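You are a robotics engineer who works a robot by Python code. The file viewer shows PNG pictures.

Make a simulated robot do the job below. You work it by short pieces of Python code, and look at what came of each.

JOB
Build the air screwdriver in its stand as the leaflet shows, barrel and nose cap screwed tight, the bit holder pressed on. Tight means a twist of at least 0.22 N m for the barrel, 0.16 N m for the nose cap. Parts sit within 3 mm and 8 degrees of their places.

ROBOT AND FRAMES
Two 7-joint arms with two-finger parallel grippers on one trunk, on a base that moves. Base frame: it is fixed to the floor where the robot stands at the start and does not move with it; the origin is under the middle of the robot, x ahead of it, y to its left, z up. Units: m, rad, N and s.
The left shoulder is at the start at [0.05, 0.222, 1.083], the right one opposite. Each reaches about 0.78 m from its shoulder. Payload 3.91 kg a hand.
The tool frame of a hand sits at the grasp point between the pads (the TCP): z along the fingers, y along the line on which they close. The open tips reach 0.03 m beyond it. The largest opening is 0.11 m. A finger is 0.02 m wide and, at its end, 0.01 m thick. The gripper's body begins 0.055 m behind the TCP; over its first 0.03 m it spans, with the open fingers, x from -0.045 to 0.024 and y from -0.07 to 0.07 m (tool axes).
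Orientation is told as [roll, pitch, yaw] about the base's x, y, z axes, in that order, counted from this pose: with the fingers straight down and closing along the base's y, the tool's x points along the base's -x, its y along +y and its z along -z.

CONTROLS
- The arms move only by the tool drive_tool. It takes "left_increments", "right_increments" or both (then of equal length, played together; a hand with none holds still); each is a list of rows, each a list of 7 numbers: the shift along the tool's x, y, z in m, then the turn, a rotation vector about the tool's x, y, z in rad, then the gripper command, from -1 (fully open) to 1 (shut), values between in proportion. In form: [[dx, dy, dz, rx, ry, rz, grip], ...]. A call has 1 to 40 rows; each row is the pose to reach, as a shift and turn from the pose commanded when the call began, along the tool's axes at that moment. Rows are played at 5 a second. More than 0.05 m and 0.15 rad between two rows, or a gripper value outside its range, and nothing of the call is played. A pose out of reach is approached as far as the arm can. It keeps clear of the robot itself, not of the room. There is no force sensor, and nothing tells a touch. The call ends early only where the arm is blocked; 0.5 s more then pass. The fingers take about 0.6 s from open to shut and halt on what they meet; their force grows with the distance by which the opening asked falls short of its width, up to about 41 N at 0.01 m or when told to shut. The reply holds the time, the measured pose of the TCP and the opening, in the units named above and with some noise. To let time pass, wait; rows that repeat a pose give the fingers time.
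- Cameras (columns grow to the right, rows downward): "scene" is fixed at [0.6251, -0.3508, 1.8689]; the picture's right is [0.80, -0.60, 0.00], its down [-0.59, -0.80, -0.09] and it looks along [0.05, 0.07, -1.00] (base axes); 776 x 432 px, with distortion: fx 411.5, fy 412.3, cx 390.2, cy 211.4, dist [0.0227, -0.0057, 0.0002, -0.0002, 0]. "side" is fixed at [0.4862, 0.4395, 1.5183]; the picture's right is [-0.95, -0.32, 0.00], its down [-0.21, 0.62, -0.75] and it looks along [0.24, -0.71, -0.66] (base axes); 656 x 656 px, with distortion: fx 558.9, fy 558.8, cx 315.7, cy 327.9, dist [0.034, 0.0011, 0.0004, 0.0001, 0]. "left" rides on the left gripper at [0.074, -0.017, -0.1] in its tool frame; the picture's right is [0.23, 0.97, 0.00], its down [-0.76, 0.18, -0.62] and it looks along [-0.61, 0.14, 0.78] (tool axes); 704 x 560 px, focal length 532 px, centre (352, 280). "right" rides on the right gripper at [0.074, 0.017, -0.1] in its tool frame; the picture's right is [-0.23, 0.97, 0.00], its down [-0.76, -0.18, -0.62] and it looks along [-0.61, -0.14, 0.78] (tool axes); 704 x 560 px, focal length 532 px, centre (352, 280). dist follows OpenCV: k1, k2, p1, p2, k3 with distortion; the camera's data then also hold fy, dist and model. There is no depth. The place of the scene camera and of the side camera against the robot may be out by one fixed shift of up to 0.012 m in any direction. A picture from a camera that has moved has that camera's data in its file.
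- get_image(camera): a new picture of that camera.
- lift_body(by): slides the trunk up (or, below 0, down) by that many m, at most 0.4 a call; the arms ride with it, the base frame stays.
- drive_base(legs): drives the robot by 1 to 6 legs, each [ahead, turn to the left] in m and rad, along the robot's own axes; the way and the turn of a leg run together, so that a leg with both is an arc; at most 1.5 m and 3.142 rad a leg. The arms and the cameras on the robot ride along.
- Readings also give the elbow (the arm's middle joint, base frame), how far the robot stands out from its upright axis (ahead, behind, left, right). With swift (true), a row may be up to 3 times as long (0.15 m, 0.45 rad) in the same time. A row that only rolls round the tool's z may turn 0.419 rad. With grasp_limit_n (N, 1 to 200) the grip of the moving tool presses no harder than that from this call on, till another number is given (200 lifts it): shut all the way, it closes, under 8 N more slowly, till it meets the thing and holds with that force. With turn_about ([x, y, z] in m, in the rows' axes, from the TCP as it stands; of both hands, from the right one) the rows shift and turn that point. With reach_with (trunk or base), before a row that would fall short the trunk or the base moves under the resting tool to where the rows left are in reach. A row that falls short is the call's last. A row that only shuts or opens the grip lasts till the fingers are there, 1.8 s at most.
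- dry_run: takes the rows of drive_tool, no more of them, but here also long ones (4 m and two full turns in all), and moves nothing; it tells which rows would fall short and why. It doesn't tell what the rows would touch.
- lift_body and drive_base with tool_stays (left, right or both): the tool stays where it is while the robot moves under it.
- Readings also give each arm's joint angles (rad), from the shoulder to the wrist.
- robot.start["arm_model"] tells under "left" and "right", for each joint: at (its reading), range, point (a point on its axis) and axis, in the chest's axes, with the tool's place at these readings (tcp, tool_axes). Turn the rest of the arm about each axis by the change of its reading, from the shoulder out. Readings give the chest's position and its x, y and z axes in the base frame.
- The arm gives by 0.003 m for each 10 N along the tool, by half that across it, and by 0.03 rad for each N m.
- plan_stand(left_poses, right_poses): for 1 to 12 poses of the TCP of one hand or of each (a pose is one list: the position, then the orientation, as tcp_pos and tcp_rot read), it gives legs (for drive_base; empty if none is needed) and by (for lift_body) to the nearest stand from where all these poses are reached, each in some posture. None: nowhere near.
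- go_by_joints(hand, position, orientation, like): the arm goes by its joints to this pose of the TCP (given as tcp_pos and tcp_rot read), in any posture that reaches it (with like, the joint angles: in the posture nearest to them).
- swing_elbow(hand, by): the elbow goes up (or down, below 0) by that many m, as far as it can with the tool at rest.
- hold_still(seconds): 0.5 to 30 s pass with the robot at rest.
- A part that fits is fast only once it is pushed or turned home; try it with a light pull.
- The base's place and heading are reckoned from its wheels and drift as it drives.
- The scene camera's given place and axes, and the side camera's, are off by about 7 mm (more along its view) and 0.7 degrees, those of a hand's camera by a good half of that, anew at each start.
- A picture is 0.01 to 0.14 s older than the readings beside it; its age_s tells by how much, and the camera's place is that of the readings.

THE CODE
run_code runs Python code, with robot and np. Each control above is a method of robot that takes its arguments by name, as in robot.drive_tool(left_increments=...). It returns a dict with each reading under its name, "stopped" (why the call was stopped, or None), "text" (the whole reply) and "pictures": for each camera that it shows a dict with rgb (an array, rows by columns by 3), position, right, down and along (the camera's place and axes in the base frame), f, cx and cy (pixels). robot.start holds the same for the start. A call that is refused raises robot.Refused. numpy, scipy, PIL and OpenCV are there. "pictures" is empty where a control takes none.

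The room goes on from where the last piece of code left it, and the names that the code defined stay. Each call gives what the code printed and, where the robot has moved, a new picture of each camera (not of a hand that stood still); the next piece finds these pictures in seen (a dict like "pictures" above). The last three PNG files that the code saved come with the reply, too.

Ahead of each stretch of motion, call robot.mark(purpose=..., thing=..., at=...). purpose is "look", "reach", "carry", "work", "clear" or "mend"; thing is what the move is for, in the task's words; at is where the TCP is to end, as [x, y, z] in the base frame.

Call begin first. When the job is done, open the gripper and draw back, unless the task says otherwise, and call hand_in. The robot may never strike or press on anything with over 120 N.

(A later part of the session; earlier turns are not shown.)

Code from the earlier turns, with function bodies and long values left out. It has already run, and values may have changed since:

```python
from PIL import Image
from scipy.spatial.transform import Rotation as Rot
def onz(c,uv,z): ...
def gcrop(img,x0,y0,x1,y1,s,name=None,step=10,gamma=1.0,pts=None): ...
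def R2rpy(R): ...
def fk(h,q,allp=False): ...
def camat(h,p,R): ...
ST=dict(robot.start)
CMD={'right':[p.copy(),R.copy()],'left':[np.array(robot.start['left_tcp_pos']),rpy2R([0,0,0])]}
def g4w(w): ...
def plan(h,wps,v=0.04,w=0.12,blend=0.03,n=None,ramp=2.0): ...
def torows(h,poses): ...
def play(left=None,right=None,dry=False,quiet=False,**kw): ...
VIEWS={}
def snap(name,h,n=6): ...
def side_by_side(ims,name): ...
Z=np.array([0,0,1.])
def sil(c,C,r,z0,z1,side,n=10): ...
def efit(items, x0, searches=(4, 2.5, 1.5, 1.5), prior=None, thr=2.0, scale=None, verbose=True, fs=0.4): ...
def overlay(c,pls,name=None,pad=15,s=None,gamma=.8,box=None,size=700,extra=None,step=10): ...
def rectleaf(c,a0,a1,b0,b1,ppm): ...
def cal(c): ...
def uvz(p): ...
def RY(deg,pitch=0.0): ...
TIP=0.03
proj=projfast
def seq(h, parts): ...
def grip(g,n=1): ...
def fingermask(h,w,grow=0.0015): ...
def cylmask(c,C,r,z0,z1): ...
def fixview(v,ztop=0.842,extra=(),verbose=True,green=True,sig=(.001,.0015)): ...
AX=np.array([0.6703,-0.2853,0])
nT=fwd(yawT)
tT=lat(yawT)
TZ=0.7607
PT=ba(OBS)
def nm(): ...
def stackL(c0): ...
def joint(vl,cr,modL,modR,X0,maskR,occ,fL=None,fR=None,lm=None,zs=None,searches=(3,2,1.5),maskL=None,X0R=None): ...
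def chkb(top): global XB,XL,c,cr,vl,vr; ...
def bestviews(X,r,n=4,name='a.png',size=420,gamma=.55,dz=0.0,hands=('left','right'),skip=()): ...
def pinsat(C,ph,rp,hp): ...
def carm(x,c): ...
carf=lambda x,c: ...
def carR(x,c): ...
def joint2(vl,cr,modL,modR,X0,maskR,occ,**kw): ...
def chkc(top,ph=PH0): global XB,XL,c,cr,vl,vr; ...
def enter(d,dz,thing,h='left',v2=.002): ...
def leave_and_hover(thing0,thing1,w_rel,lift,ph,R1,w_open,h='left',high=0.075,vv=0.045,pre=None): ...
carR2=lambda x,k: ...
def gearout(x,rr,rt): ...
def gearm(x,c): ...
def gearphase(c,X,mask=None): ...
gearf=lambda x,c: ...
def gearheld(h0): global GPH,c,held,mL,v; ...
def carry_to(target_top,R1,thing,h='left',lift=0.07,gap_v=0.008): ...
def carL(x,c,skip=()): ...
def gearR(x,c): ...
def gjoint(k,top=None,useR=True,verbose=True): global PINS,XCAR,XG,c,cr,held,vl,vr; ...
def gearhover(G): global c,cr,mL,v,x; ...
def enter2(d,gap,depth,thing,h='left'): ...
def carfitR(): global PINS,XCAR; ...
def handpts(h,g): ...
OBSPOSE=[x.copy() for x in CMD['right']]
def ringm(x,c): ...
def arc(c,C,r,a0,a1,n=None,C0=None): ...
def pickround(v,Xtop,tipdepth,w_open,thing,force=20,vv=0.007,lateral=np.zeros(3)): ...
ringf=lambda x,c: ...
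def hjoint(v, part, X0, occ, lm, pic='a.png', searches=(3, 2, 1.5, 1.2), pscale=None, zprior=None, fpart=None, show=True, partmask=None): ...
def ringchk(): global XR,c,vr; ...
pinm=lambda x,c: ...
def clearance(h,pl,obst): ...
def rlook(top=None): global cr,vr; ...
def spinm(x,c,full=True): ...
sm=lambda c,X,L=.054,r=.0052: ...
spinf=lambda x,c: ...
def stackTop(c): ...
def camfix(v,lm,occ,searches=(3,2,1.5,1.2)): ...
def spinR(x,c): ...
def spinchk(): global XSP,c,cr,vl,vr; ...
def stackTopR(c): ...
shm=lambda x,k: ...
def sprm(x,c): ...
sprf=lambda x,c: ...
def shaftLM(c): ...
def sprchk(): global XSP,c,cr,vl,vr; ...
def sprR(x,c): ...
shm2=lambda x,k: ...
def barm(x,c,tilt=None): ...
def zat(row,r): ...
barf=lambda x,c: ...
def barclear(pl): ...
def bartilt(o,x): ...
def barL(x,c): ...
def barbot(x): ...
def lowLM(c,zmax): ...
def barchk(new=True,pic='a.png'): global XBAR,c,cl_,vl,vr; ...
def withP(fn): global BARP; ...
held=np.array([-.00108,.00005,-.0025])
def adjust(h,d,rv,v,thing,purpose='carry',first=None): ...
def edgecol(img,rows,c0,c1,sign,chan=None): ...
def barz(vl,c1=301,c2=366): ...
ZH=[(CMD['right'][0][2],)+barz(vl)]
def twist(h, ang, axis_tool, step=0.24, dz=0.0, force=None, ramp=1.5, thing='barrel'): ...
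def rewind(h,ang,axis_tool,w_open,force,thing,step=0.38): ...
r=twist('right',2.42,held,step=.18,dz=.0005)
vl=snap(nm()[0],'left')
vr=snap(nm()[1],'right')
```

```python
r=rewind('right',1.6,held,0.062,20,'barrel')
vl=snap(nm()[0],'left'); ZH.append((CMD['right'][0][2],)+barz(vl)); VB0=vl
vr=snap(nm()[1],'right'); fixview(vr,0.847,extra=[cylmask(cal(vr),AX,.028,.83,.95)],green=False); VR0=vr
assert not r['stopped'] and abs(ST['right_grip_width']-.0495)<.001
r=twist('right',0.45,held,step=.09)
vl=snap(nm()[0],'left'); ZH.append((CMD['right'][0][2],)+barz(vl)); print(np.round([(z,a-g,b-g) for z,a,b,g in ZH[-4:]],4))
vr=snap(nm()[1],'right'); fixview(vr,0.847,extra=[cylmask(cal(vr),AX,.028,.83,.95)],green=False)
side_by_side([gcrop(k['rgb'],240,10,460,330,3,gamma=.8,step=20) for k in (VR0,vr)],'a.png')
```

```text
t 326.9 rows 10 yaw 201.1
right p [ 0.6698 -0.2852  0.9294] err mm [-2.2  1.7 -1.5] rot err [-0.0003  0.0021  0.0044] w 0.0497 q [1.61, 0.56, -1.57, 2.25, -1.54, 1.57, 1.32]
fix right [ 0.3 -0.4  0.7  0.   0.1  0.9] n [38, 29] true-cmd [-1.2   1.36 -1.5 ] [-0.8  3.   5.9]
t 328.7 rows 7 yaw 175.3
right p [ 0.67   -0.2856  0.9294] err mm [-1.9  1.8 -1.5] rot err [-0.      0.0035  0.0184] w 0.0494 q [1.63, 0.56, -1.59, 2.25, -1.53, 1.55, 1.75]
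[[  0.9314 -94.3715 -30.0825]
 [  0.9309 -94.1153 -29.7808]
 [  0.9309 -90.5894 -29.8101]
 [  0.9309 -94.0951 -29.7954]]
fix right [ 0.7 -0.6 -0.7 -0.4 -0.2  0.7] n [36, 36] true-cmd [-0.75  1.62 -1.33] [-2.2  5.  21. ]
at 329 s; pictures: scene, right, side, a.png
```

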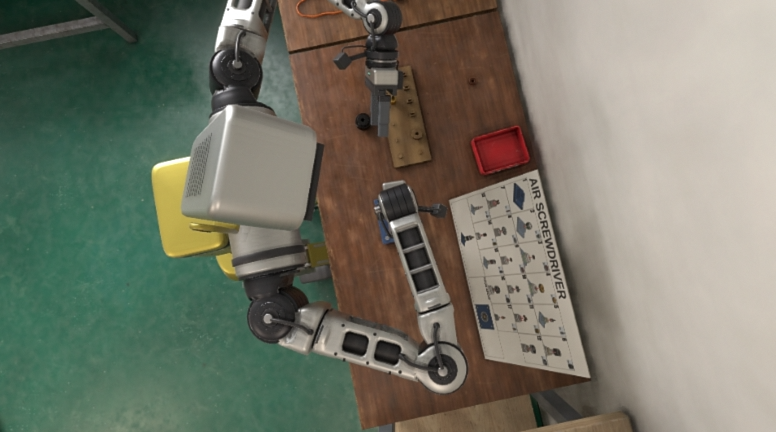

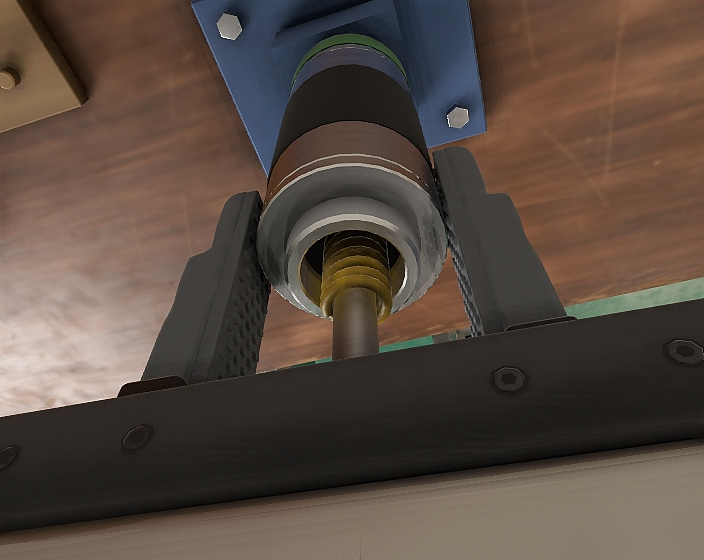

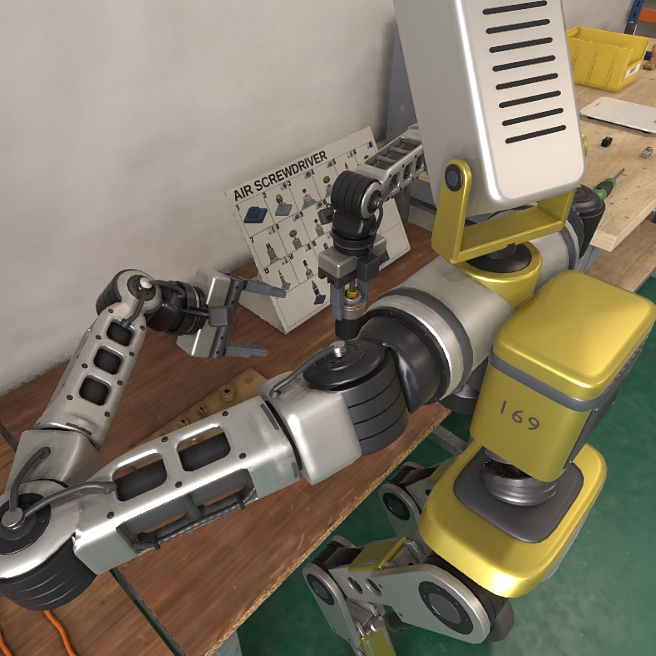

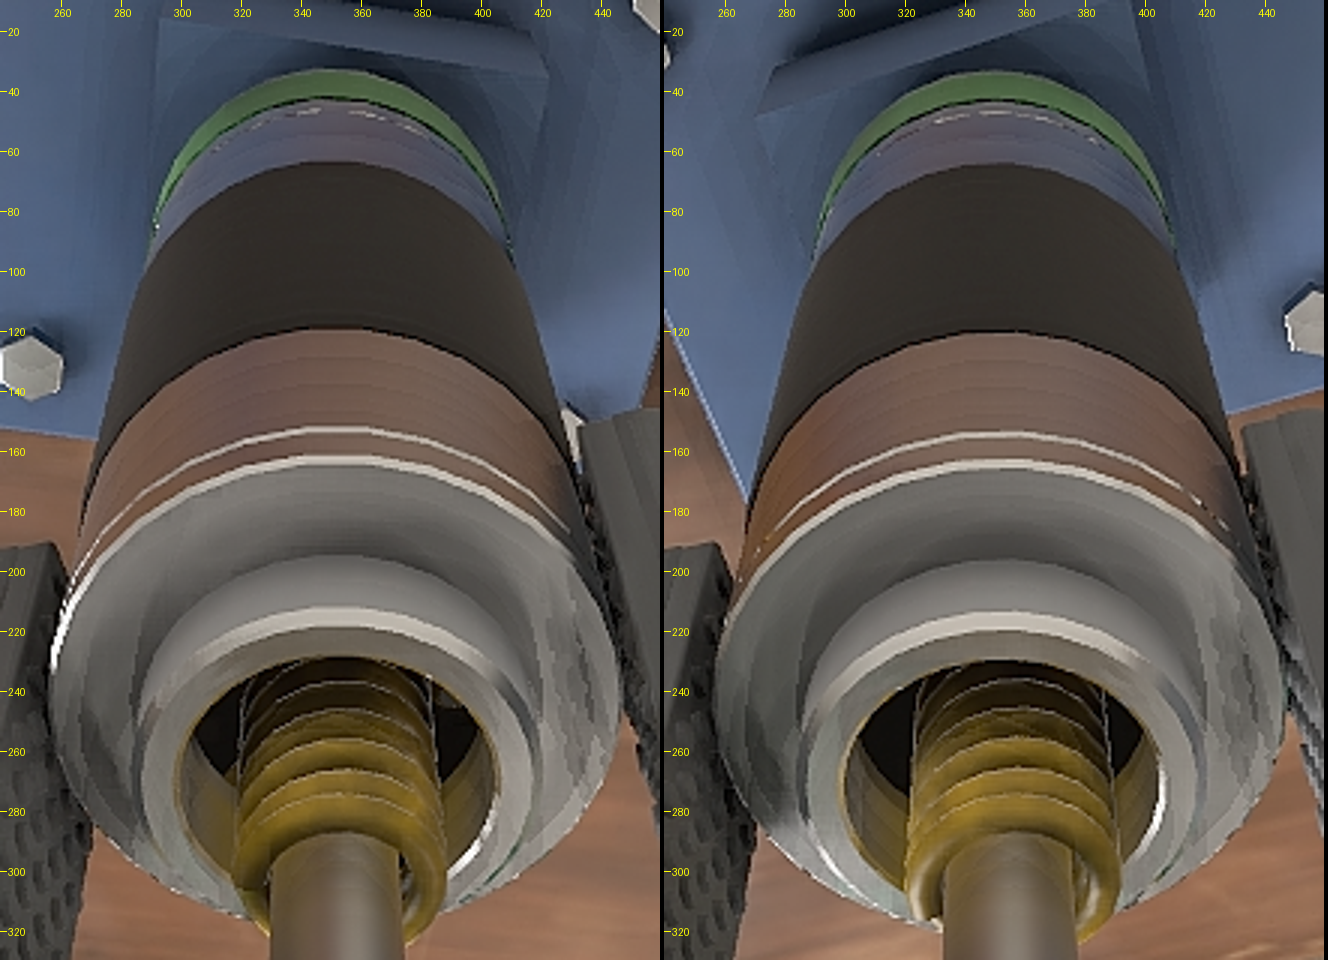

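```python
print(uvz(OBSPOSE[0]),[np.round([a@nT,a@tT,a[2]],3).tolist() for a in OBSPOSE[1].T])
Mu=np.eye(3)-2*np.outer(nT,nT)
best=None
for du in(-.01,0,.01,.02,.03):
  for dz in(.03,.05):
    po=AX+Mu@(OBSPOSE[0]-nT*.025-AX)+nT*du+Z*dz; Ro=Mu@OBSPOSE[1]@np.diag([1,-1,1.])
    ko=cal(dict(camat('right',po,Ro),hand='right'))
    print(du,dz,uvz(po),[proj(ko,np.r_[AX[:2],z]).round(0).tolist() for z in(.775,.85,.93,.97,1.02)])
print([np.round(p.min(0)).tolist()+np.round(p.max(0)).tolist() for p in fingermask('right',.08)[:4]])
```

```text
[ 0.7585 -0.1686  0.989 ] [[-0.968, -0.131, 0.216], [0.107, 0.56, 0.822], [-0.229, 0.818, -0.528]]
-0.01 0.03 [ 0.7126 -0.1686  1.019 ] [[495.0, 67.0], [412.0, 83.0], [307.0, 104.0], [245.0, 116.0], [156.0, 133.0]]
-0.01 0.05 [ 0.7126 -0.1686  1.039 ] [[514.0, 63.0], [436.0, 79.0], [335.0, 98.0], [276.0, 110.0], [193.0, 126.0]]
0 0.03 [ 0.7226 -0.1686  1.019 ] [[495.0, 82.0], [414.0, 99.0], [309.0, 121.0], [248.0, 134.0], [162.0, 152.0]]
0 0.05 [ 0.7226 -0.1686  1.039 ] [[514.0, 78.0], [437.0, 94.0], [337.0, 115.0], [279.0, 127.0], [198.0, 144.0]]
0.01 0.03 [ 0.7326 -0.1686  1.019 ] [[495.0, 96.0], [415.0, 114.0], [312.0, 137.0], [252.0, 151.0], [167.0, 170.0]]
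0.01 0.05 [ 0.7326 -0.1686  1.039 ] [[514.0, 92.0], [437.0, 109.0], [339.0, 131.0], [282.0, 144.0], [202.0, 162.0]]
0.02 0.03 [ 0.7426 -0.1686  1.019 ] [[495.0, 110.0], [416.0, 129.0], [314.0, 153.0], [255.0, 168.0], [171.0, 188.0]]
0.02 0.05 [ 0.7426 -0.1686  1.039 ] [[514.0, 105.0], [438.0, 123.0], [341.0, 147.0], [285.0, 160.0], [206.0, 179.0]]
0.03 0.03 [ 0.7526 -0.1686  1.019 ] [[495.0, 123.0], [417.0, 144.0], [316.0, 169.0], [258.0, 184.0], [176.0, 205.0]]
0.03 0.05 [ 0.7526 -0.1686  1.039 ] [[514.0, 119.0], [439.0, 138.0], [343.0, 162.0], [288.0, 176.0], [210.0, 196.0]]
[[140.0, 190.0, 239.0, 328.0], [22.0, 237.0, 226.0, 500.0], [479.0, 121.0, 563.0, 267.0], [500.0, 156.0, 712.0, 432.0]]
at 329 s; pictures: none, as the robot has not moved
```

```python
import inspect
L1=bestviews(PT['nose']-Z*.012,.035,n=4,name='a.png')
L2=bestviews(PT['bittip']-Z*.022,.035,n=4,name='b.png')
print(len(VIEWS),[k for k in VIEWS][-12:])
```

```text
[('L87', np.float64(0.202), [544.0, 345.0]), ('L71', np.float64(0.366), [624.0, 377.0]), ('L70', np.float64(0.377), [616.0, 360.0]), ('L69', np.float64(0.383), [612.0, 352.0]), ('L68', np.float64(0.387), [610.0, 350.0]), ('L0', np.float64(0.48), [231.0, 345.0]), ('L1', np.float64(0.481), [229.0, 347.0])]
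[('L4', np.float64(0.164), [315.0, 319.0]), ('L3', np.float64(0.232), [319.0, 200.0]), ('L85', np.float64(0.394), [612.0, 399.0]), ('L84', np.float64(0.397), [610.0, 394.0]), ('L83', np.float64(0.401), [607.0, 391.0]), ('L115', np.float64(0.42), [609.0, 376.0]), ('L114', np.float64(0.422), [609.0, 374.0]), ('L113', np.float64(0.424), [606.0, 369.0]), ('L120', np.float64(0.431), [636.0, 319.0]), ('L119', np.float64(0.437), [632.0, 311.0])]
225 ['L140', 'L141', 'R142', 'L143', 'L144', 'R145', 'L146', 'R147', 'L148', 'R149', 'L150', 'R151']
at 329 s; pictures: a.png, b.png
```

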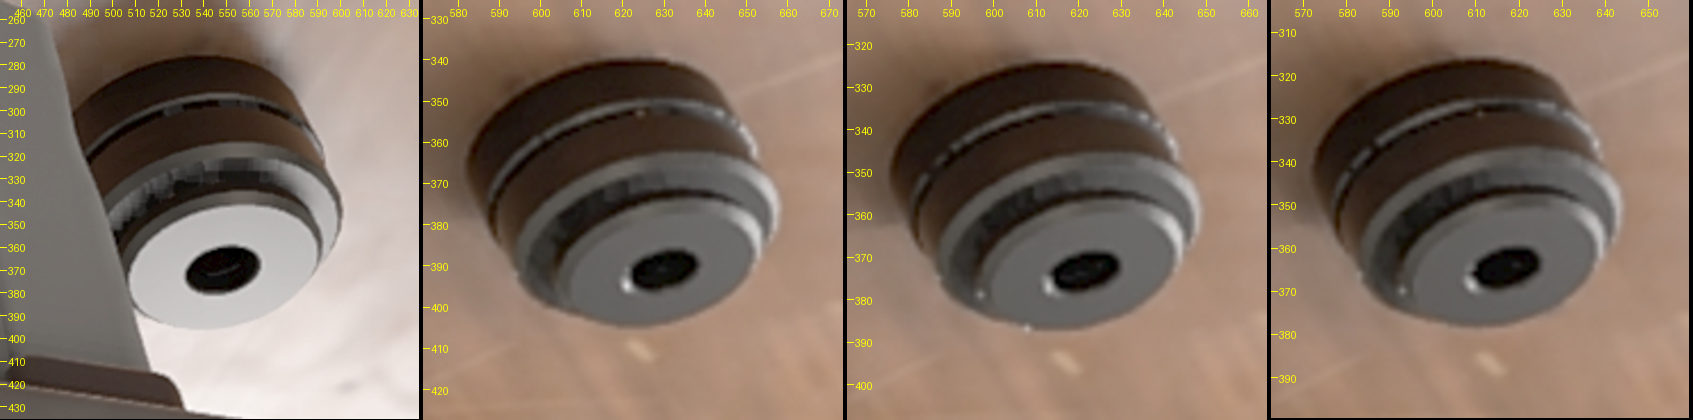

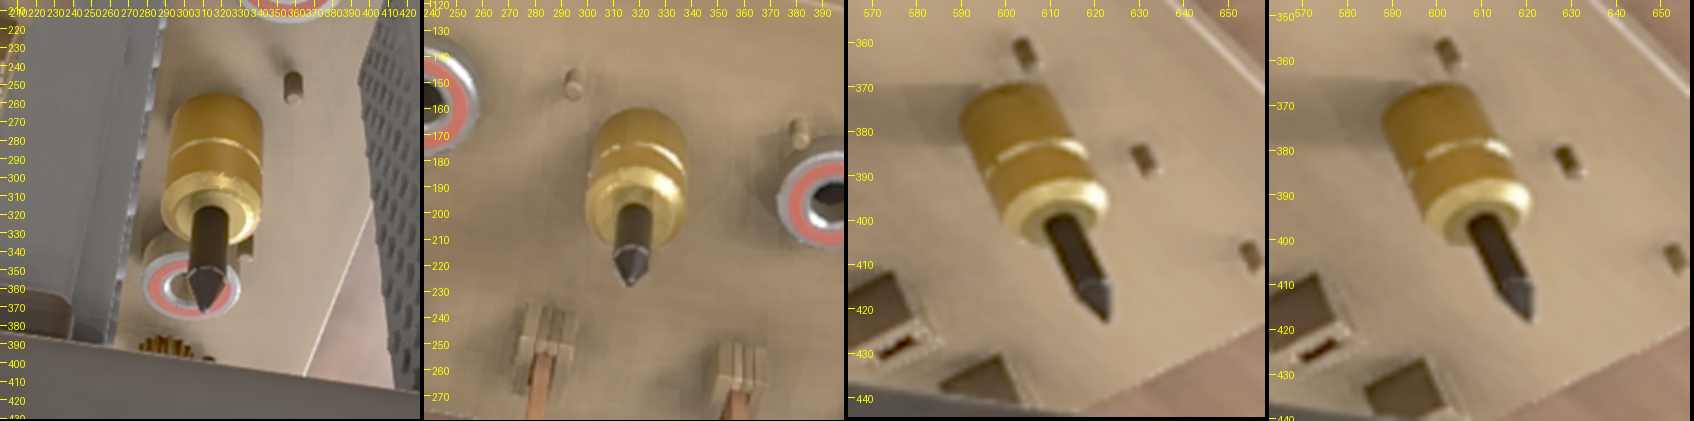

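```python
import os,glob
print(sorted(glob.glob('*.png'))[:80], os.getcwd())
tl,tr,bl=PT['leaf_tl'],PT['leaf_tr'],PT['leaf_bl']
print(np.linalg.norm(tr-tl),np.linalg.norm(bl-tl))
best=[]
for k,w in VIEWS.items():
    if 'rgb' not in w: continue
    cc=cal(w) if w.get('hand') in('left','right') else w
    for nmn,X in [('br',tl+(tr-tl)*.85+(bl-tl)*.75)]:
        d=(X-cc['position'])@cc['along']
        if d<.05: continue
        u=proj(cc,X)
        if 30<u[0]<670 and 30<u[1]<380: best.append((round(float(d),3),k,u.round(0).tolist()))
best.sort(); print(best[:20])
```

```text
['a.png', 'a28.png', 'a30.png', 'b.png', 'c.png'] /workdir/runs/start0
0.42126387153513656 0.301165888049249
[(0.353, 'R2', [120.0, 86.0]), (0.65, 'L130', [150.0, 174.0]), (0.65, 'L131', [150.0, 174.0]), (0.65, 'L132', [150.0, 175.0]), (0.651, 'L122', [152.0, 175.0]), (0.651, 'L124', [152.0, 175.0]), (0.651, 'L126', [151.0, 175.0]), (0.651, 'L127', [151.0, 175.0]), (0.651, 'L128', [151.0, 175.0]), (0.651, 'L129', [151.0, 175.0]), (0.652, 'L133', [151.0, 176.0]), (0.652, 'L134', [151.0, 176.0]), (0.652, 'L136', [151.0, 176.0]), (0.652, 'L137', [151.0, 176.0]), (0.652, 'L138', [151.0, 176.0]), (0.652, 'L139', [151.0, 176.0]), (0.652, 'L140', [151.0, 175.0]), (0.652, 'L141', [151.0, 175.0]), (0.652, 'L143', [151.0, 175.0]), (0.652, 'L144', [151.0, 175.0])]
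at 329 s; pictures: none, as the robot has not moved
```

```python
im=rectleaf(cal(VIEWS['R2']),0,425,0,305,3.2); Image.fromarray(im).save('a.png')
```

```text
at 329 s; pictures: a.png
```

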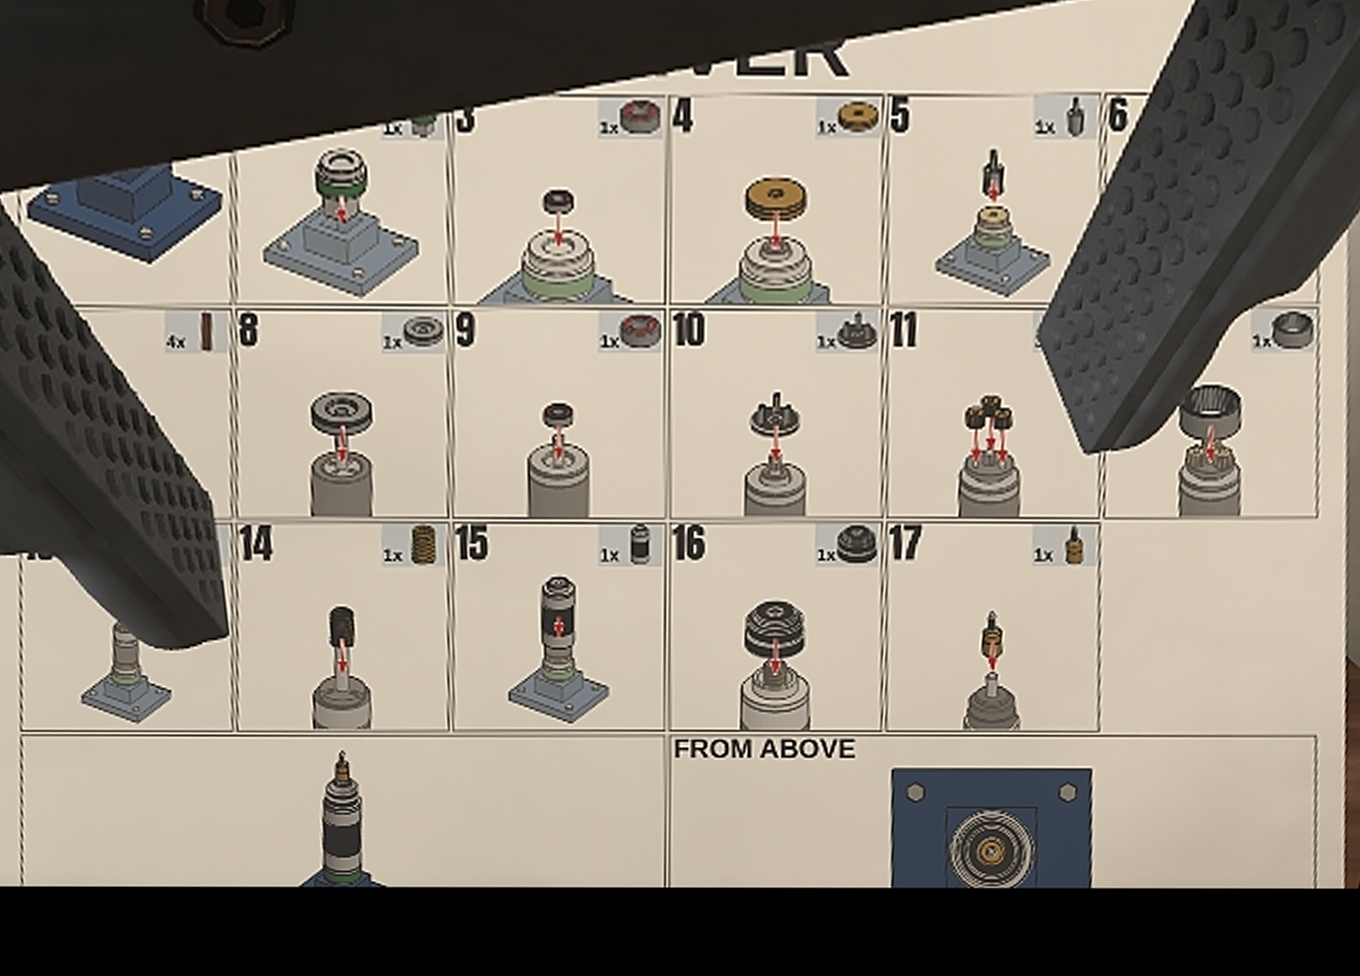

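```python
c=cal(VIEWS['R2'])
a=Image.fromarray(rectleaf(c,210,345,160,230,9)); b=Image.fromarray(rectleaf(c,85,130,230,280,12))
side_by_side([a,b],'a.png')
print(ST['chest position'],ST['robot x, y, heading'],OBSPOSE)
```

```text
[0.4291, -0.0905, 1.1104] [0.4321, -0.0895, -0.438] [array([ 0.616162  , -0.47343605,  0.98899999]), array([[-0.93228024,  0.33407371,  0.13873827],
       [ 0.29026126,  0.46198104,  0.83804649],
       [ 0.21587485,  0.82156453, -0.52766445]])]
at 329 s; pictures: a.png
```

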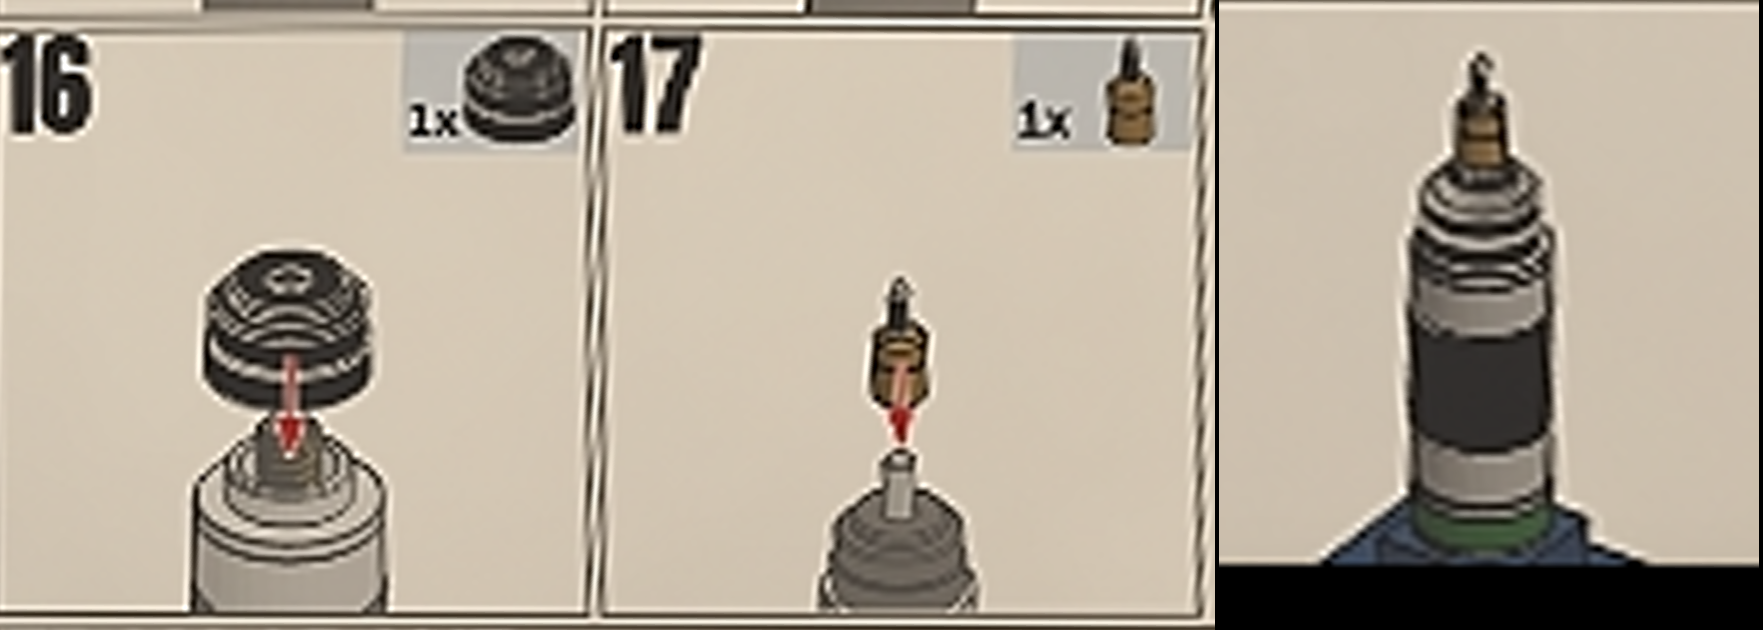

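```python
c=cal(VIEWS['L87'])
def nosem(x,c):
    C=np.array(x[:3]); rh,rt,rb,hs,H=x[3:8]
    return [arc(c,C,rh,-180,180,n=20),arc(c,C,rt,-180,180,n=40),arc(c,C-Z*H,rb,-75,75,n=24),arc(c,C-Z*hs,rb,-75,75,n=24)]+[sil(c,C,rb,C[2]-H+.001,C[2]-hs-.001,s,8) for s in(1,-1)]
x0=np.r_[PT['nose'],.0054,.014,.020,.009,.0267]
ims=[]
for k in ['L87','L71']:
    c=cal(VIEWS[k]); ims.append(overlay(c,nosem(x0,c),gamma=.6,size=800,pad=10))
side_by_side(ims,'a.png')
```

```text
at 329 s; pictures: a.png
```

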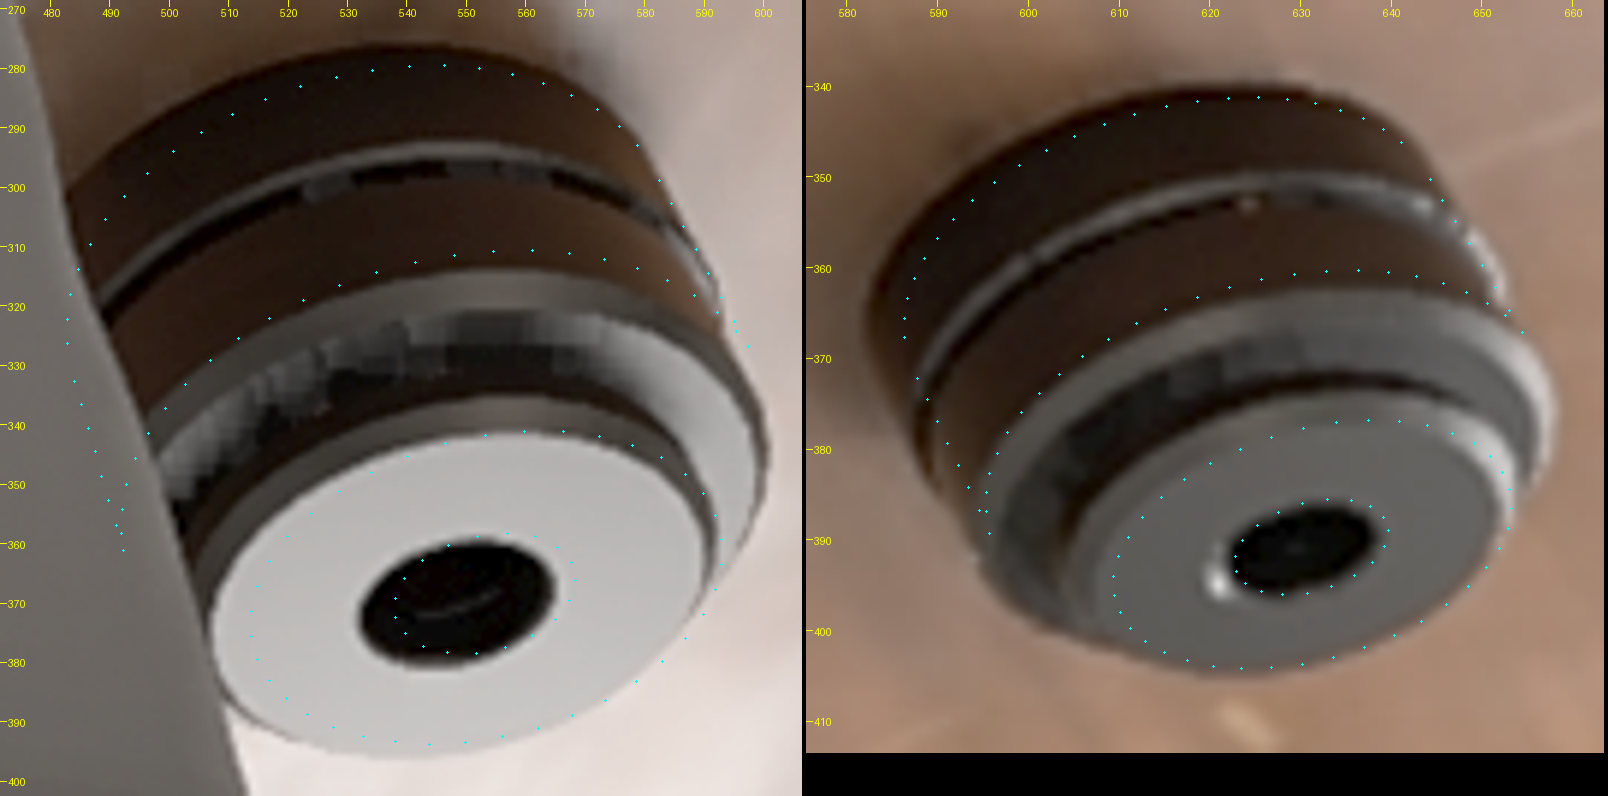

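```python
def nosem(x,c,tilt=None):
    C=np.array(x[:3]); rh,rt,r1,h1,r2,h2,H=x[3:10]
    o=[arc(c,C,rh,-180,180,n=20),arc(c,C,rt,-180,180,n=40),arc(c,C-Z*H,r1,-75,75,n=24),arc(c,C-Z*h1,r1,-70,70,n=24),arc(c,C-Z*h2,r2,-70,70,n=24)]+[sil(c,C,r1,C[2]-H+.001,C[2]-h1-.001,s,8) for s in(1,-1)]+[sil(c,C,r2,C[2]-h1+.003,C[2]-h2-.001,s,8) for s in(1,-1)]
    if tilt is not None:
        Rm=Rot.from_rotvec([tilt[0],tilt[1],0]).as_matrix(); o=[(p-C)@Rm.T+C for p in o]
    return o
cA=cal(VIEWS['L87']); cB=cal(VIEWS['L71'])
XA=onz(cA,np.array([548.5,370.3]),PT['nose'][2]); XB=onz(cB,np.array([630.3,391.3]),PT['nose'][2]); print(XA,XB)
x0=np.r_[XA,.0058,.0148,.0212,.0180,.0203,.0075,.0267,XB[:2]]
mA=[[(470,260),(474,270),(513,402),(470,402)]]
x=efit([(cA,lambda x,c:nosem(x,c),mA),(cB,lambda x,c:nosem(np.r_[x[10:12],x[2:10]],c),None)],x0,searches=(2.5,2,1.5,1.2),thr=.8,prior=lambda x:[(x[2]-x[9]-TZ)/.0003*.4])
side_by_side([overlay(cA,nosem(x,cA),gamma=.6,size=800,pad=10),overlay(cB,nosem(np.r_[x[10:12],x[2:10]],cB),gamma=.6,size=800,pad=10)],'a.png')
NOSEP=x[3:10].copy(); XN=x[:3].copy(); print(uvz(XN))
```

```text
[ 0.75745215 -0.01968603  0.78738386] [ 0.75647626 -0.0204527   0.78738386]
n [130, 162] of [164, 164] med 0.17 x [0.7587, -0.0241, 0.791, 0.0054, 0.0142, 0.0213, 0.016, 0.0203, 0.0072, 0.027, 0.7545, -0.0254] sd mm [0.19, 0.69, 0.58, 0.05, 0.07, 0.1, 0.11, 0.09, 0.09, 0.14, 0.41, 0.8]
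[0.6978 0.2989 0.791 ]
at 329 s; pictures: a.png
```

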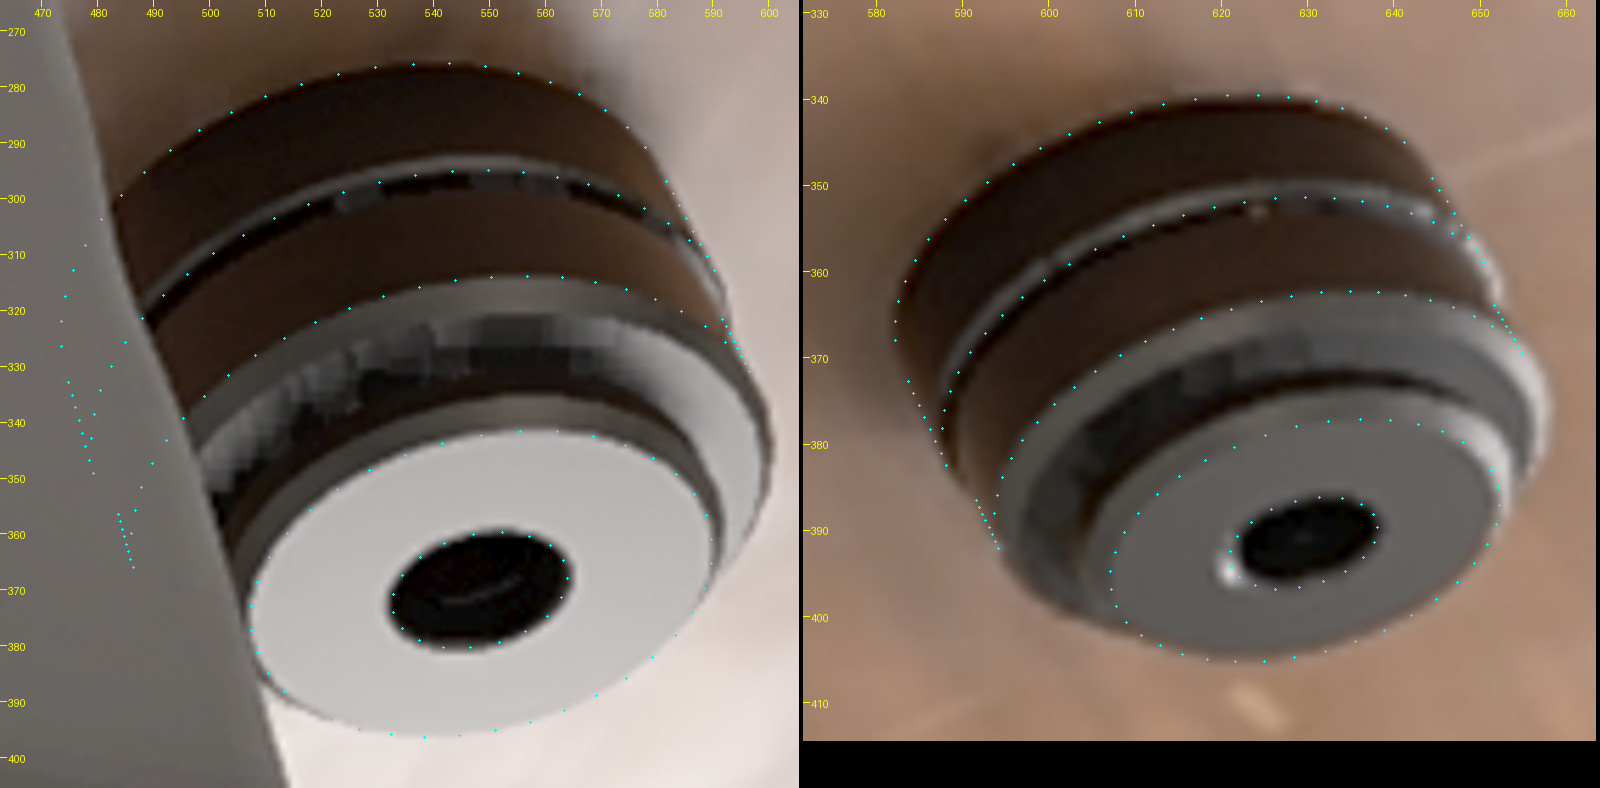

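```python
f1=lambda x: np.r_[x[:2],TZ+x[8],x[2:9]]; f2=lambda x: np.r_[x[9:11],TZ+x[8],x[2:9]]
x0=np.r_[XA[:2],NOSEP*1.01,XB[:2]]
x=efit([(cA,lambda x,c:nosem(f1(x),c),mA),(cB,lambda x,c:nosem(f2(x),c),None)],x0,searches=(2.5,2,1.5,1.2),thr=.8)
NOSEP=x[2:9].copy(); XN=f1(x)[:3]; print(NOSEP,XN,uvz(XN),f2(x)[:3])
# plan: right hand to observer pose; left to hover over nose cap
Mu=np.eye(3)-2*np.outer(nT,nT)
def obs2(du,dz): return AX+Mu@(OBSPOSE[0]-nT*.025-AX)+nT*du+Z*dz, Mu@OBSPOSE[1]@np.diag([1,-1,1.])
print(AX,obs2(0,.04),uvz(obs2(0,.04)[0]),R2rpy(obs2(0,.04)[1]))
print({k:np.round(uvz(v),3).tolist() for k,v in PT.items()})
```

```text
n [128, 156] of [164, 164] med 0.16 x [0.7578, -0.0208, 0.0056, 0.0145, 0.0217, 0.0163, 0.0207, 0.0074, 0.0275, 0.7564, -0.0216] sd mm [0.04, 0.1, 0.06, 0.04, 0.06, 0.09, 0.06, 0.09, 0.09, 0.08, 0.11]
[0.00557788 0.01450864 0.02165978 0.01634885 0.02065276 0.00737173
 0.02754715] [ 0.75781178 -0.02082069  0.78824715] [0.6956 0.3015 0.7882] [ 0.75643687 -0.0215523   0.78824715]
[ 0.6703 -0.2853  0.    ] (array([ 0.58360642, -0.4582516 ,  1.02899999]), array([[ 0.82151701, -0.13925827,  0.55291675],
       [-0.52773843, -0.55284615,  0.64486688],
       [ 0.21587485, -0.82156453, -0.52766445]])) [ 0.7226 -0.1686  1.029 ] [-0.99987596  0.21758772  2.57058224]
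{'b_c1': [0.751, 0.429, 0.77], 'b_c2': [0.852, 0.429, 0.77], 'b_c3': [0.852, 0.159, 0.77], 'b_c4': [0.75, 0.161, 0.77], 'barrel': [0.758, -0.176, 0.868], 'bittip': [0.784, 0.339, 0.814], 'blk_a': [0.701, 0.052, 0.802], 'blk_c': [0.754, -0.003, 0.802], 'blk_d': [0.701, -0.002, 0.802], 'bolt_a': [0.691, 0.071, 0.778], 'bolt_b': [0.764, 0.07, 0.778], 'bolt_c': [0.764, -0.022, 0.778], 'bolt_d': [0.691, -0.021, 0.778], 'brassplate': [1.077, 0.326, 0.769], 'brg1': [0.783, 0.374, 0.777], 'brg2': [0.78, 0.3, 0.777], 'bush': [1.01, 0.35, 0.768], 'carrier': [1.004, 0.46, 0.766], 'cyl': [0.84, 0.102, 0.795], 'gear1': [0.783, 0.404, 0.78], 'gear2': [0.782, 0.253, 0.78], 'gear3': [0.828, 0.196, 0.78], 'hb6': [0.729, 0.025, 0.852], 'inl_top': [0.728, 0.025, 0.836], 'inlet': [0.668, -0.126, 0.822], 'inlet2': [0.72, -0.078, 0.822], 'leaf_bl': [0.875, 0.044, 0.765], 'leaf_br': [0.875, -0.378, 0.765], 'leaf_tl': [1.028, 0.041, 1.024], 'leaf_tr': [1.028, -0.38, 1.024], 'nose': [0.694, 0.301, 0.787], 'peg': [0.773, 0.185, 0.775], 'peg1': [0.773, 0.23, 0.774], 'peg2': [0.773, 0.275, 0.774], 'peg3': [0.773, 0.325, 0.775], 'ring': [0.77, -0.317, 0.778], 'rotbody': [0.828, 0.234, 0.819], 'rotortop': [0.828, 0.234, 0.848], 'sc_a': [0.678, 0.084, 0.774], 'sc_c': [0.777, -0.035, 0.774], 'sc_d': [0.678, -0.034, 0.774], 'sock': [0.727, 0.025, 0.802], 'spindletop': [1.0, 0.28, 0.819], 'spring': [0.79, 0.213, 0.797], 'steelplate': [0.924, 0.402, 0.767], 'vane1': [0.829, 0.291, 0.804], 'vane2': [0.828, 0.328, 0.805], 'vane3': [0.828, 0.366, 0.805], 'vane4': [0.828, 0.404, 0.805], 'rothole': [0.827, 0.235, 0.783]}
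at 329 s; pictures: none, as the robot has not moved
```

```python
po,Ro=obs2(-0.005,.04)
p0,R0=CMD['right']
plR=seq('right',[grip(g4w(.066),2),dict(wps=[(p0+Z*.085,),(p0+Z*.105+(po-p0)*np.array([.45,.45,0]),Rot.from_matrix(R0).as_matrix()@Rot.from_rotvec(Rot.from_matrix(R0.T@Ro).as_rotvec()*.35).as_matrix(),g4w(.08)),(po,Ro,g4w(.08))],v=[.022,.03,.03],w=.12,blend=.02)])
obst={'barrel':(AX,.0255,.924),'neck':(AX,.017,.934),'spindle':(AX,.0065,.973),'bit':(PT['bittip'],.009,.814),'nose':(XN,.022,.789)}
print(len(plR),clearance('right',plR[2:],obst))
ph=np.r_[XN[:2],XN[2]+.010+TIP]; Rh=RY(120); pl0,Rl0=CMD['left']
print(np.degrees(Rot.from_matrix(Rl0.T@Rh).magnitude()))
Rm=Rl0@Rot.from_rotvec(Rot.from_matrix(Rl0.T@Rh).as_rotvec()*.9).as_matrix()
plL=plan('left',[(ph+Z*.05,Rm,g4w(.066)),(ph,Rh,g4w(.066))],v=[.04,.014],w=.14,blend=.02)
print(len(plL),clearance('left',plL,obst))
play(left=plL,dry=True); play(right=plR,dry=True)
```

```text
17 {'barrel': (0.0066, 0), 'neck': (0.0151, 0), 'spindle': (0.0181, 0), 'bit': (0.2825, 0), 'nose': (0.2439, 0), 'leaflet': (0.1909, 0)}
128.91968242421336
20 {'barrel': (0.1548, 18), 'neck': (0.1607, 3), 'spindle': (0.1547, 0), 'bit': (0.0404, 19), 'nose': (0.0144, 19)}
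20 rows; left hand would fall short: row 9, 10, 11, 12, 13, 14, 15, 16, 17, 18, 19, 20 (row 9: joint 4 at its end (1 is at the shoulder); short by 0.011 m and 0.14 rad; another posture of the arm reaches the last pose; with reach_with the robot looks for a place from which the rows are in reach)
17 rows; every row is in reach
at 329 s; pictures: scene, side
```

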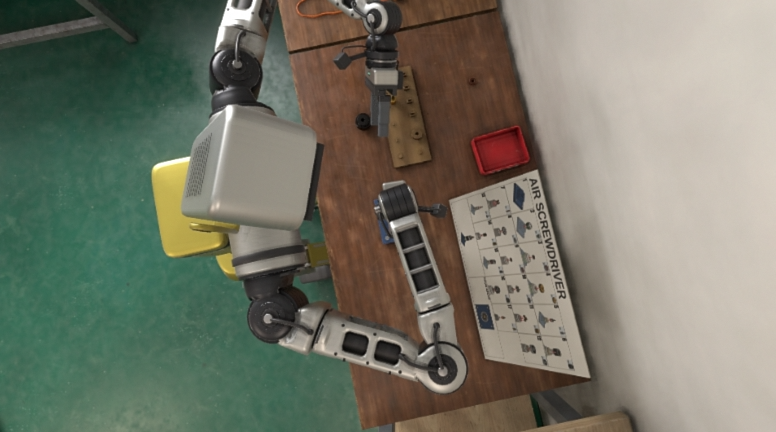

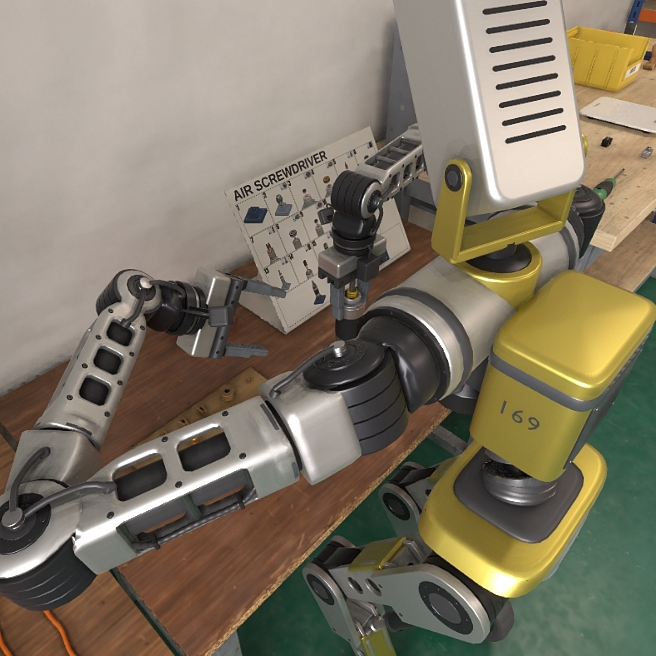

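```python
am=robot.start['arm_model']; 
for h in ['left']:
    for k,v in am[h].items(): print(k,v)
print({k:v for k,v in ST.items() if k not in('pictures','text')})
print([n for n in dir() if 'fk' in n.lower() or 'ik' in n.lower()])
```

```text
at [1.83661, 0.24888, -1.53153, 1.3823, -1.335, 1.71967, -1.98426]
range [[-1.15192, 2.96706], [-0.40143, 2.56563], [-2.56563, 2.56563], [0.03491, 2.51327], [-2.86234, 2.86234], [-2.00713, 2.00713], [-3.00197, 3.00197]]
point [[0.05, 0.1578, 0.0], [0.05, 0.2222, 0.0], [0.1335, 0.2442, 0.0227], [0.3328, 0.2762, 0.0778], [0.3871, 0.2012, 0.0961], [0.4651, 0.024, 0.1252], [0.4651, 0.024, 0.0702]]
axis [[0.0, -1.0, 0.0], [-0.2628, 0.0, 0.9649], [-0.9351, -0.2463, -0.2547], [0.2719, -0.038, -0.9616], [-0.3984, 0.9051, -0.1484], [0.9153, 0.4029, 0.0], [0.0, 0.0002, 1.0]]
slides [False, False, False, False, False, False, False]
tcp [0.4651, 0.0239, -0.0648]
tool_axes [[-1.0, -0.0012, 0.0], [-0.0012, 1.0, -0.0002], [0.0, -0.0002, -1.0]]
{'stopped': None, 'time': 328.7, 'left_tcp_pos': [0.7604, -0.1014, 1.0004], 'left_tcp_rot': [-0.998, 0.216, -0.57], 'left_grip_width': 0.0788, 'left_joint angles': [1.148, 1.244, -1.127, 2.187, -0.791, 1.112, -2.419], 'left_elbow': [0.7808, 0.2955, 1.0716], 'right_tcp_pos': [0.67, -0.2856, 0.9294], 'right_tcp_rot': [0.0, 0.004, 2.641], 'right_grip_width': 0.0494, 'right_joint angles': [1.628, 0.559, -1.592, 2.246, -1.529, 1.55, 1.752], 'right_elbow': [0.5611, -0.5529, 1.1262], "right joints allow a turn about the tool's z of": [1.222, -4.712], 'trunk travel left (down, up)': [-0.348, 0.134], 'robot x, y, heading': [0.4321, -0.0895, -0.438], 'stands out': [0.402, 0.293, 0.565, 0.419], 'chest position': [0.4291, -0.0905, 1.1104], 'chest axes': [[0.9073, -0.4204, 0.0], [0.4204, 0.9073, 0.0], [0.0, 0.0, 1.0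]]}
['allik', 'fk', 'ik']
at 329 s; pictures: none, as the robot has not moved
```

```python
Pn=np.array(am['left']['point']); sh=Pn[1]; el=Pn[3]; wr=Pn[5]
print('upper',np.linalg.norm(el-sh),'fore',np.linalg.norm(wr-el),'wrist-tcp',np.linalg.norm(wr-am['left']['tcp']))
ch=np.array(ST['chest position']); CA=np.array(ST['chest axes']); print(CA)
```

```text
upper 0.2982359468608705 fore 0.28871246942243417 wrist-tcp 0.19000002631578766
[[ 0.9073 -0.4204  0.    ]
 [ 0.4204  0.9073  0.    ]
 [ 0.      0.      1.    ]]
at 329 s; pictures: none, as the robot has not moved
```

```python
q=np.array(ST['left_joint angles'])
for q4 in [2.2,2.3,2.4,2.45,2.513]:
    q[3]=q4; _,_,pts,_=fk('left',q,True); print(q4,np.linalg.norm(pts[5]-pts[1]).round(4))
def dsw(p,R,h='left',dz=0):
    s=ch+Z*dz+CA.T@np.array([.05,.2222 if h=='left' else -.2222,0]); return np.linalg.norm(p-R[:,2]*.19-s)
for z in [.793,.83,.87,.92,.96,1.0]:
    print(z,[dsw(np.r_[XN[:2],z],RY(0),dz=dz).round(3) for dz in(0,.03,.06,.1)], dsw(np.r_[PT['bittip'][:2],z],RY(0)).round(3))
print([dsw(np.r_[AX[:2],z],RY(0)).round(3) for z in(.95,1.0,1.05)])
```

```text
2.2 0.3014
2.3 0.2758
2.4 0.2496
2.45 0.2363
2.513 0.2192
0.793 [np.float64(0.254), np.float64(0.27), np.float64(0.289), np.float64(0.316)] 0.333
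0.83 [np.float64(0.238), np.float64(0.251), np.float64(0.266), np.float64(0.291)] 0.321
0.87 [np.float64(0.226), np.float64(0.234), np.float64(0.246), np.float64(0.266)] 0.312
0.92 [np.float64(0.22), np.float64(0.222), np.float64(0.228), np.float64(0.242)] 0.308
0.96 [np.float64(0.223), np.float64(0.22), np.float64(0.221), np.float64(0.228)] 0.311
1.0 [np.float64(0.234), np.float64(0.225), np.float64(0.221), np.float64(0.221)] 0.318
[np.float64(0.39), np.float64(0.397), np.float64(0.41)]
at 329 s; pictures: none, as the robot has not moved
```

```python
def Rint(Ra,Rb,f): return Ra@Rot.from_rotvec(Rot.from_matrix(Ra.T@Rb).as_rotvec()*f).as_matrix()
ph=np.r_[XN[:2],XN[2]+.008+TIP]; Rh=RY(120)
plL=plan('left',[(ph+Z*.06+nT*.03,Rint(Rl0,Rh,.75),g4w(.066)),(ph+Z*.012+nT*.004,Rint(Rl0,Rh,.98),g4w(.066)),(ph,Rh,g4w(.066))],v=[.04,.025,.012],w=.14,blend=.015)
print(len(plL),clearance('left',plL,obst)); print([dsw(p,R).round(3) for p,R,g in plL])
r=play(left=plL,dry=True)
```

```text
19 {'barrel': (0.1548, 17), 'neck': (0.1617, 1), 'spindle': (0.1549, 0), 'bit': (0.0332, 14), 'nose': (0.0132, 18)}
[np.float64(0.304), np.float64(0.295), np.float64(0.284), np.float64(0.273), np.float64(0.262), np.float64(0.252), np.float64(0.244), np.float64(0.236), np.float64(0.23), np.float64(0.226), np.float64(0.224), np.float64(0.223), np.float64(0.224), np.float64(0.224), np.float64(0.226), np.float64(0.23), np.float64(0.236), np.float64(0.238), np.float64(0.239)]
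19 rows; every row is in reach
at 329 s; pictures: scene, side
```

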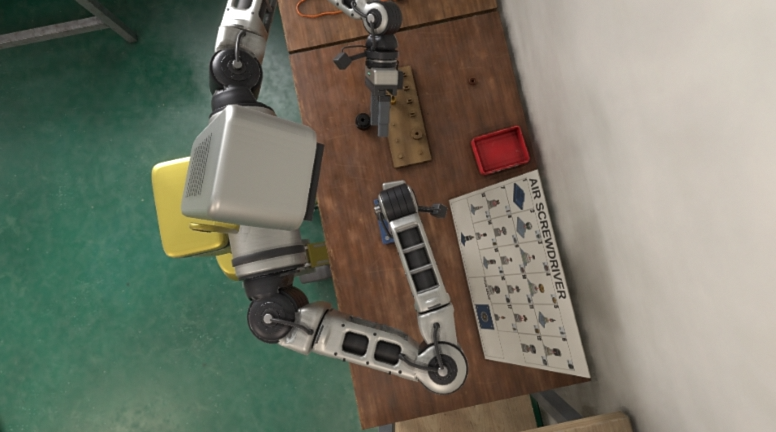

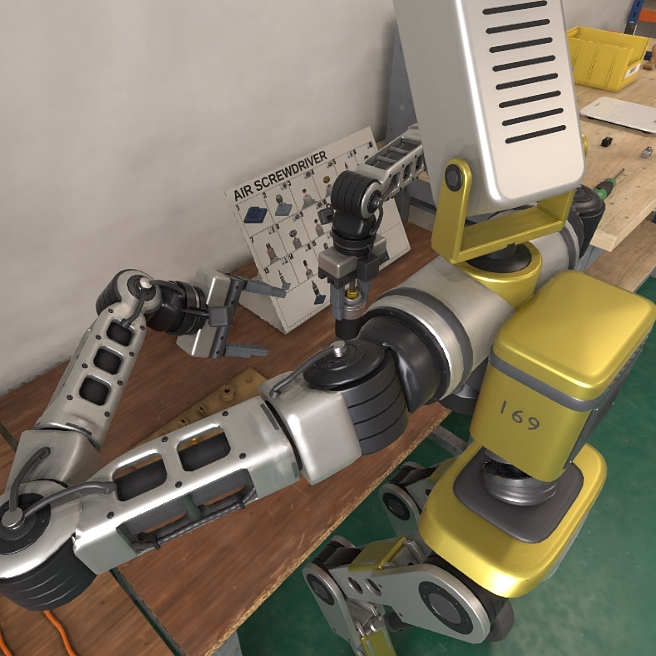

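```python
for (dz,du,f) in [(.06,.05,.7),(.045,.045,.7),(.04,.04,.65),(.05,.055,.75)]:
    pl=plan('left',[(ph+Z*dz+nT*du-tT*.015,Rint(Rl0,Rh,f),g4w(.066)),(ph+Z*.010+nT*.008,Rint(Rl0,Rh,.97),g4w(.066)),(ph,Rh,g4w(.066))],v=[.04,.025,.012],w=.14,blend=.015)
    print(dz,du,f,len(pl),min(dsw(p,R) for p,R,g in pl).round(3),clearance('left',pl,obst))
```

```text
0.06 0.05 0.7 19 0.234 {'barrel': (0.1548, 17), 'neck': (0.1599, 2), 'spindle': (0.1547, 0), 'bit': (0.0288, 14), 'nose': (0.0132, 18)}
0.045 0.045 0.7 19 0.234 {'barrel': (0.1542, 3), 'neck': (0.1586, 3), 'spindle': (0.1545, 0), 'bit': (0.0278, 14), 'nose': (0.0132, 18)}
0.04 0.04 0.65 19 0.231 {'barrel': (0.1536, 3), 'neck': (0.1583, 2), 'spindle': (0.1545, 0), 'bit': (0.0291, 14), 'nose': (0.0132, 18)}
0.05 0.055 0.75 19 0.238 {'barrel': (0.1548, 17), 'neck': (0.159, 3), 'spindle': (0.1546, 0), 'bit': (0.0265, 14), 'nose': (0.0132, 18)}
at 329 s; pictures: none, as the robot has not moved
```

```python
vLa=snap(nm()[0],'left')
plL=plan('left',[(ph+Z*.05+nT*.055-tT*.015,Rint(Rl0,Rh,.75),g4w(.066)),(ph+Z*.010+nT*.008,Rint(Rl0,Rh,.97),g4w(.066)),(ph,Rh,g4w(.066))],v=[.04,.025,.012],w=.14,blend=.015)
r=robot.dry_run(left_increments=[[float(y) for y in r] for r in torows('left',plL)]); print(r['text'])
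assert 'every row' in r['text']
robot.mark(purpose='clear',thing='barrel',at=po.tolist())
play(right=plR[:2],quiet=True,grasp_limit_n=20)
robot.mark(purpose='reach',thing='nose cap',at=ph.tolist())
play(left=plL,right=plR[2:])
a,b=nm(); vL=snap(a,'left'); vR=snap(b,'right')
```

```text
every row is in reach
t 333.9 rows 19 chest [0.4296, -0.0924, 1.1013]
left p [ 0.7565 -0.0211  0.8265] err mm [-1.3 -0.3  0.3] rot err [-0.0017 -0.0032  0.002 ] w 0.0673 q [1.14, 1.1, -1.51, 2.46, -1.95, 1.52, 0.31]
right p [ 0.578  -0.4538  1.0267] err mm [-1.1  2.3 -2.3] rot err [-0.0026  0.0048 -0.0036] w 0.0797 q [1.49, 1.92, -1.4, 2.29, -0.61, 1.06, 0.18]
at 334 s; pictures: scene, right, left, side
```

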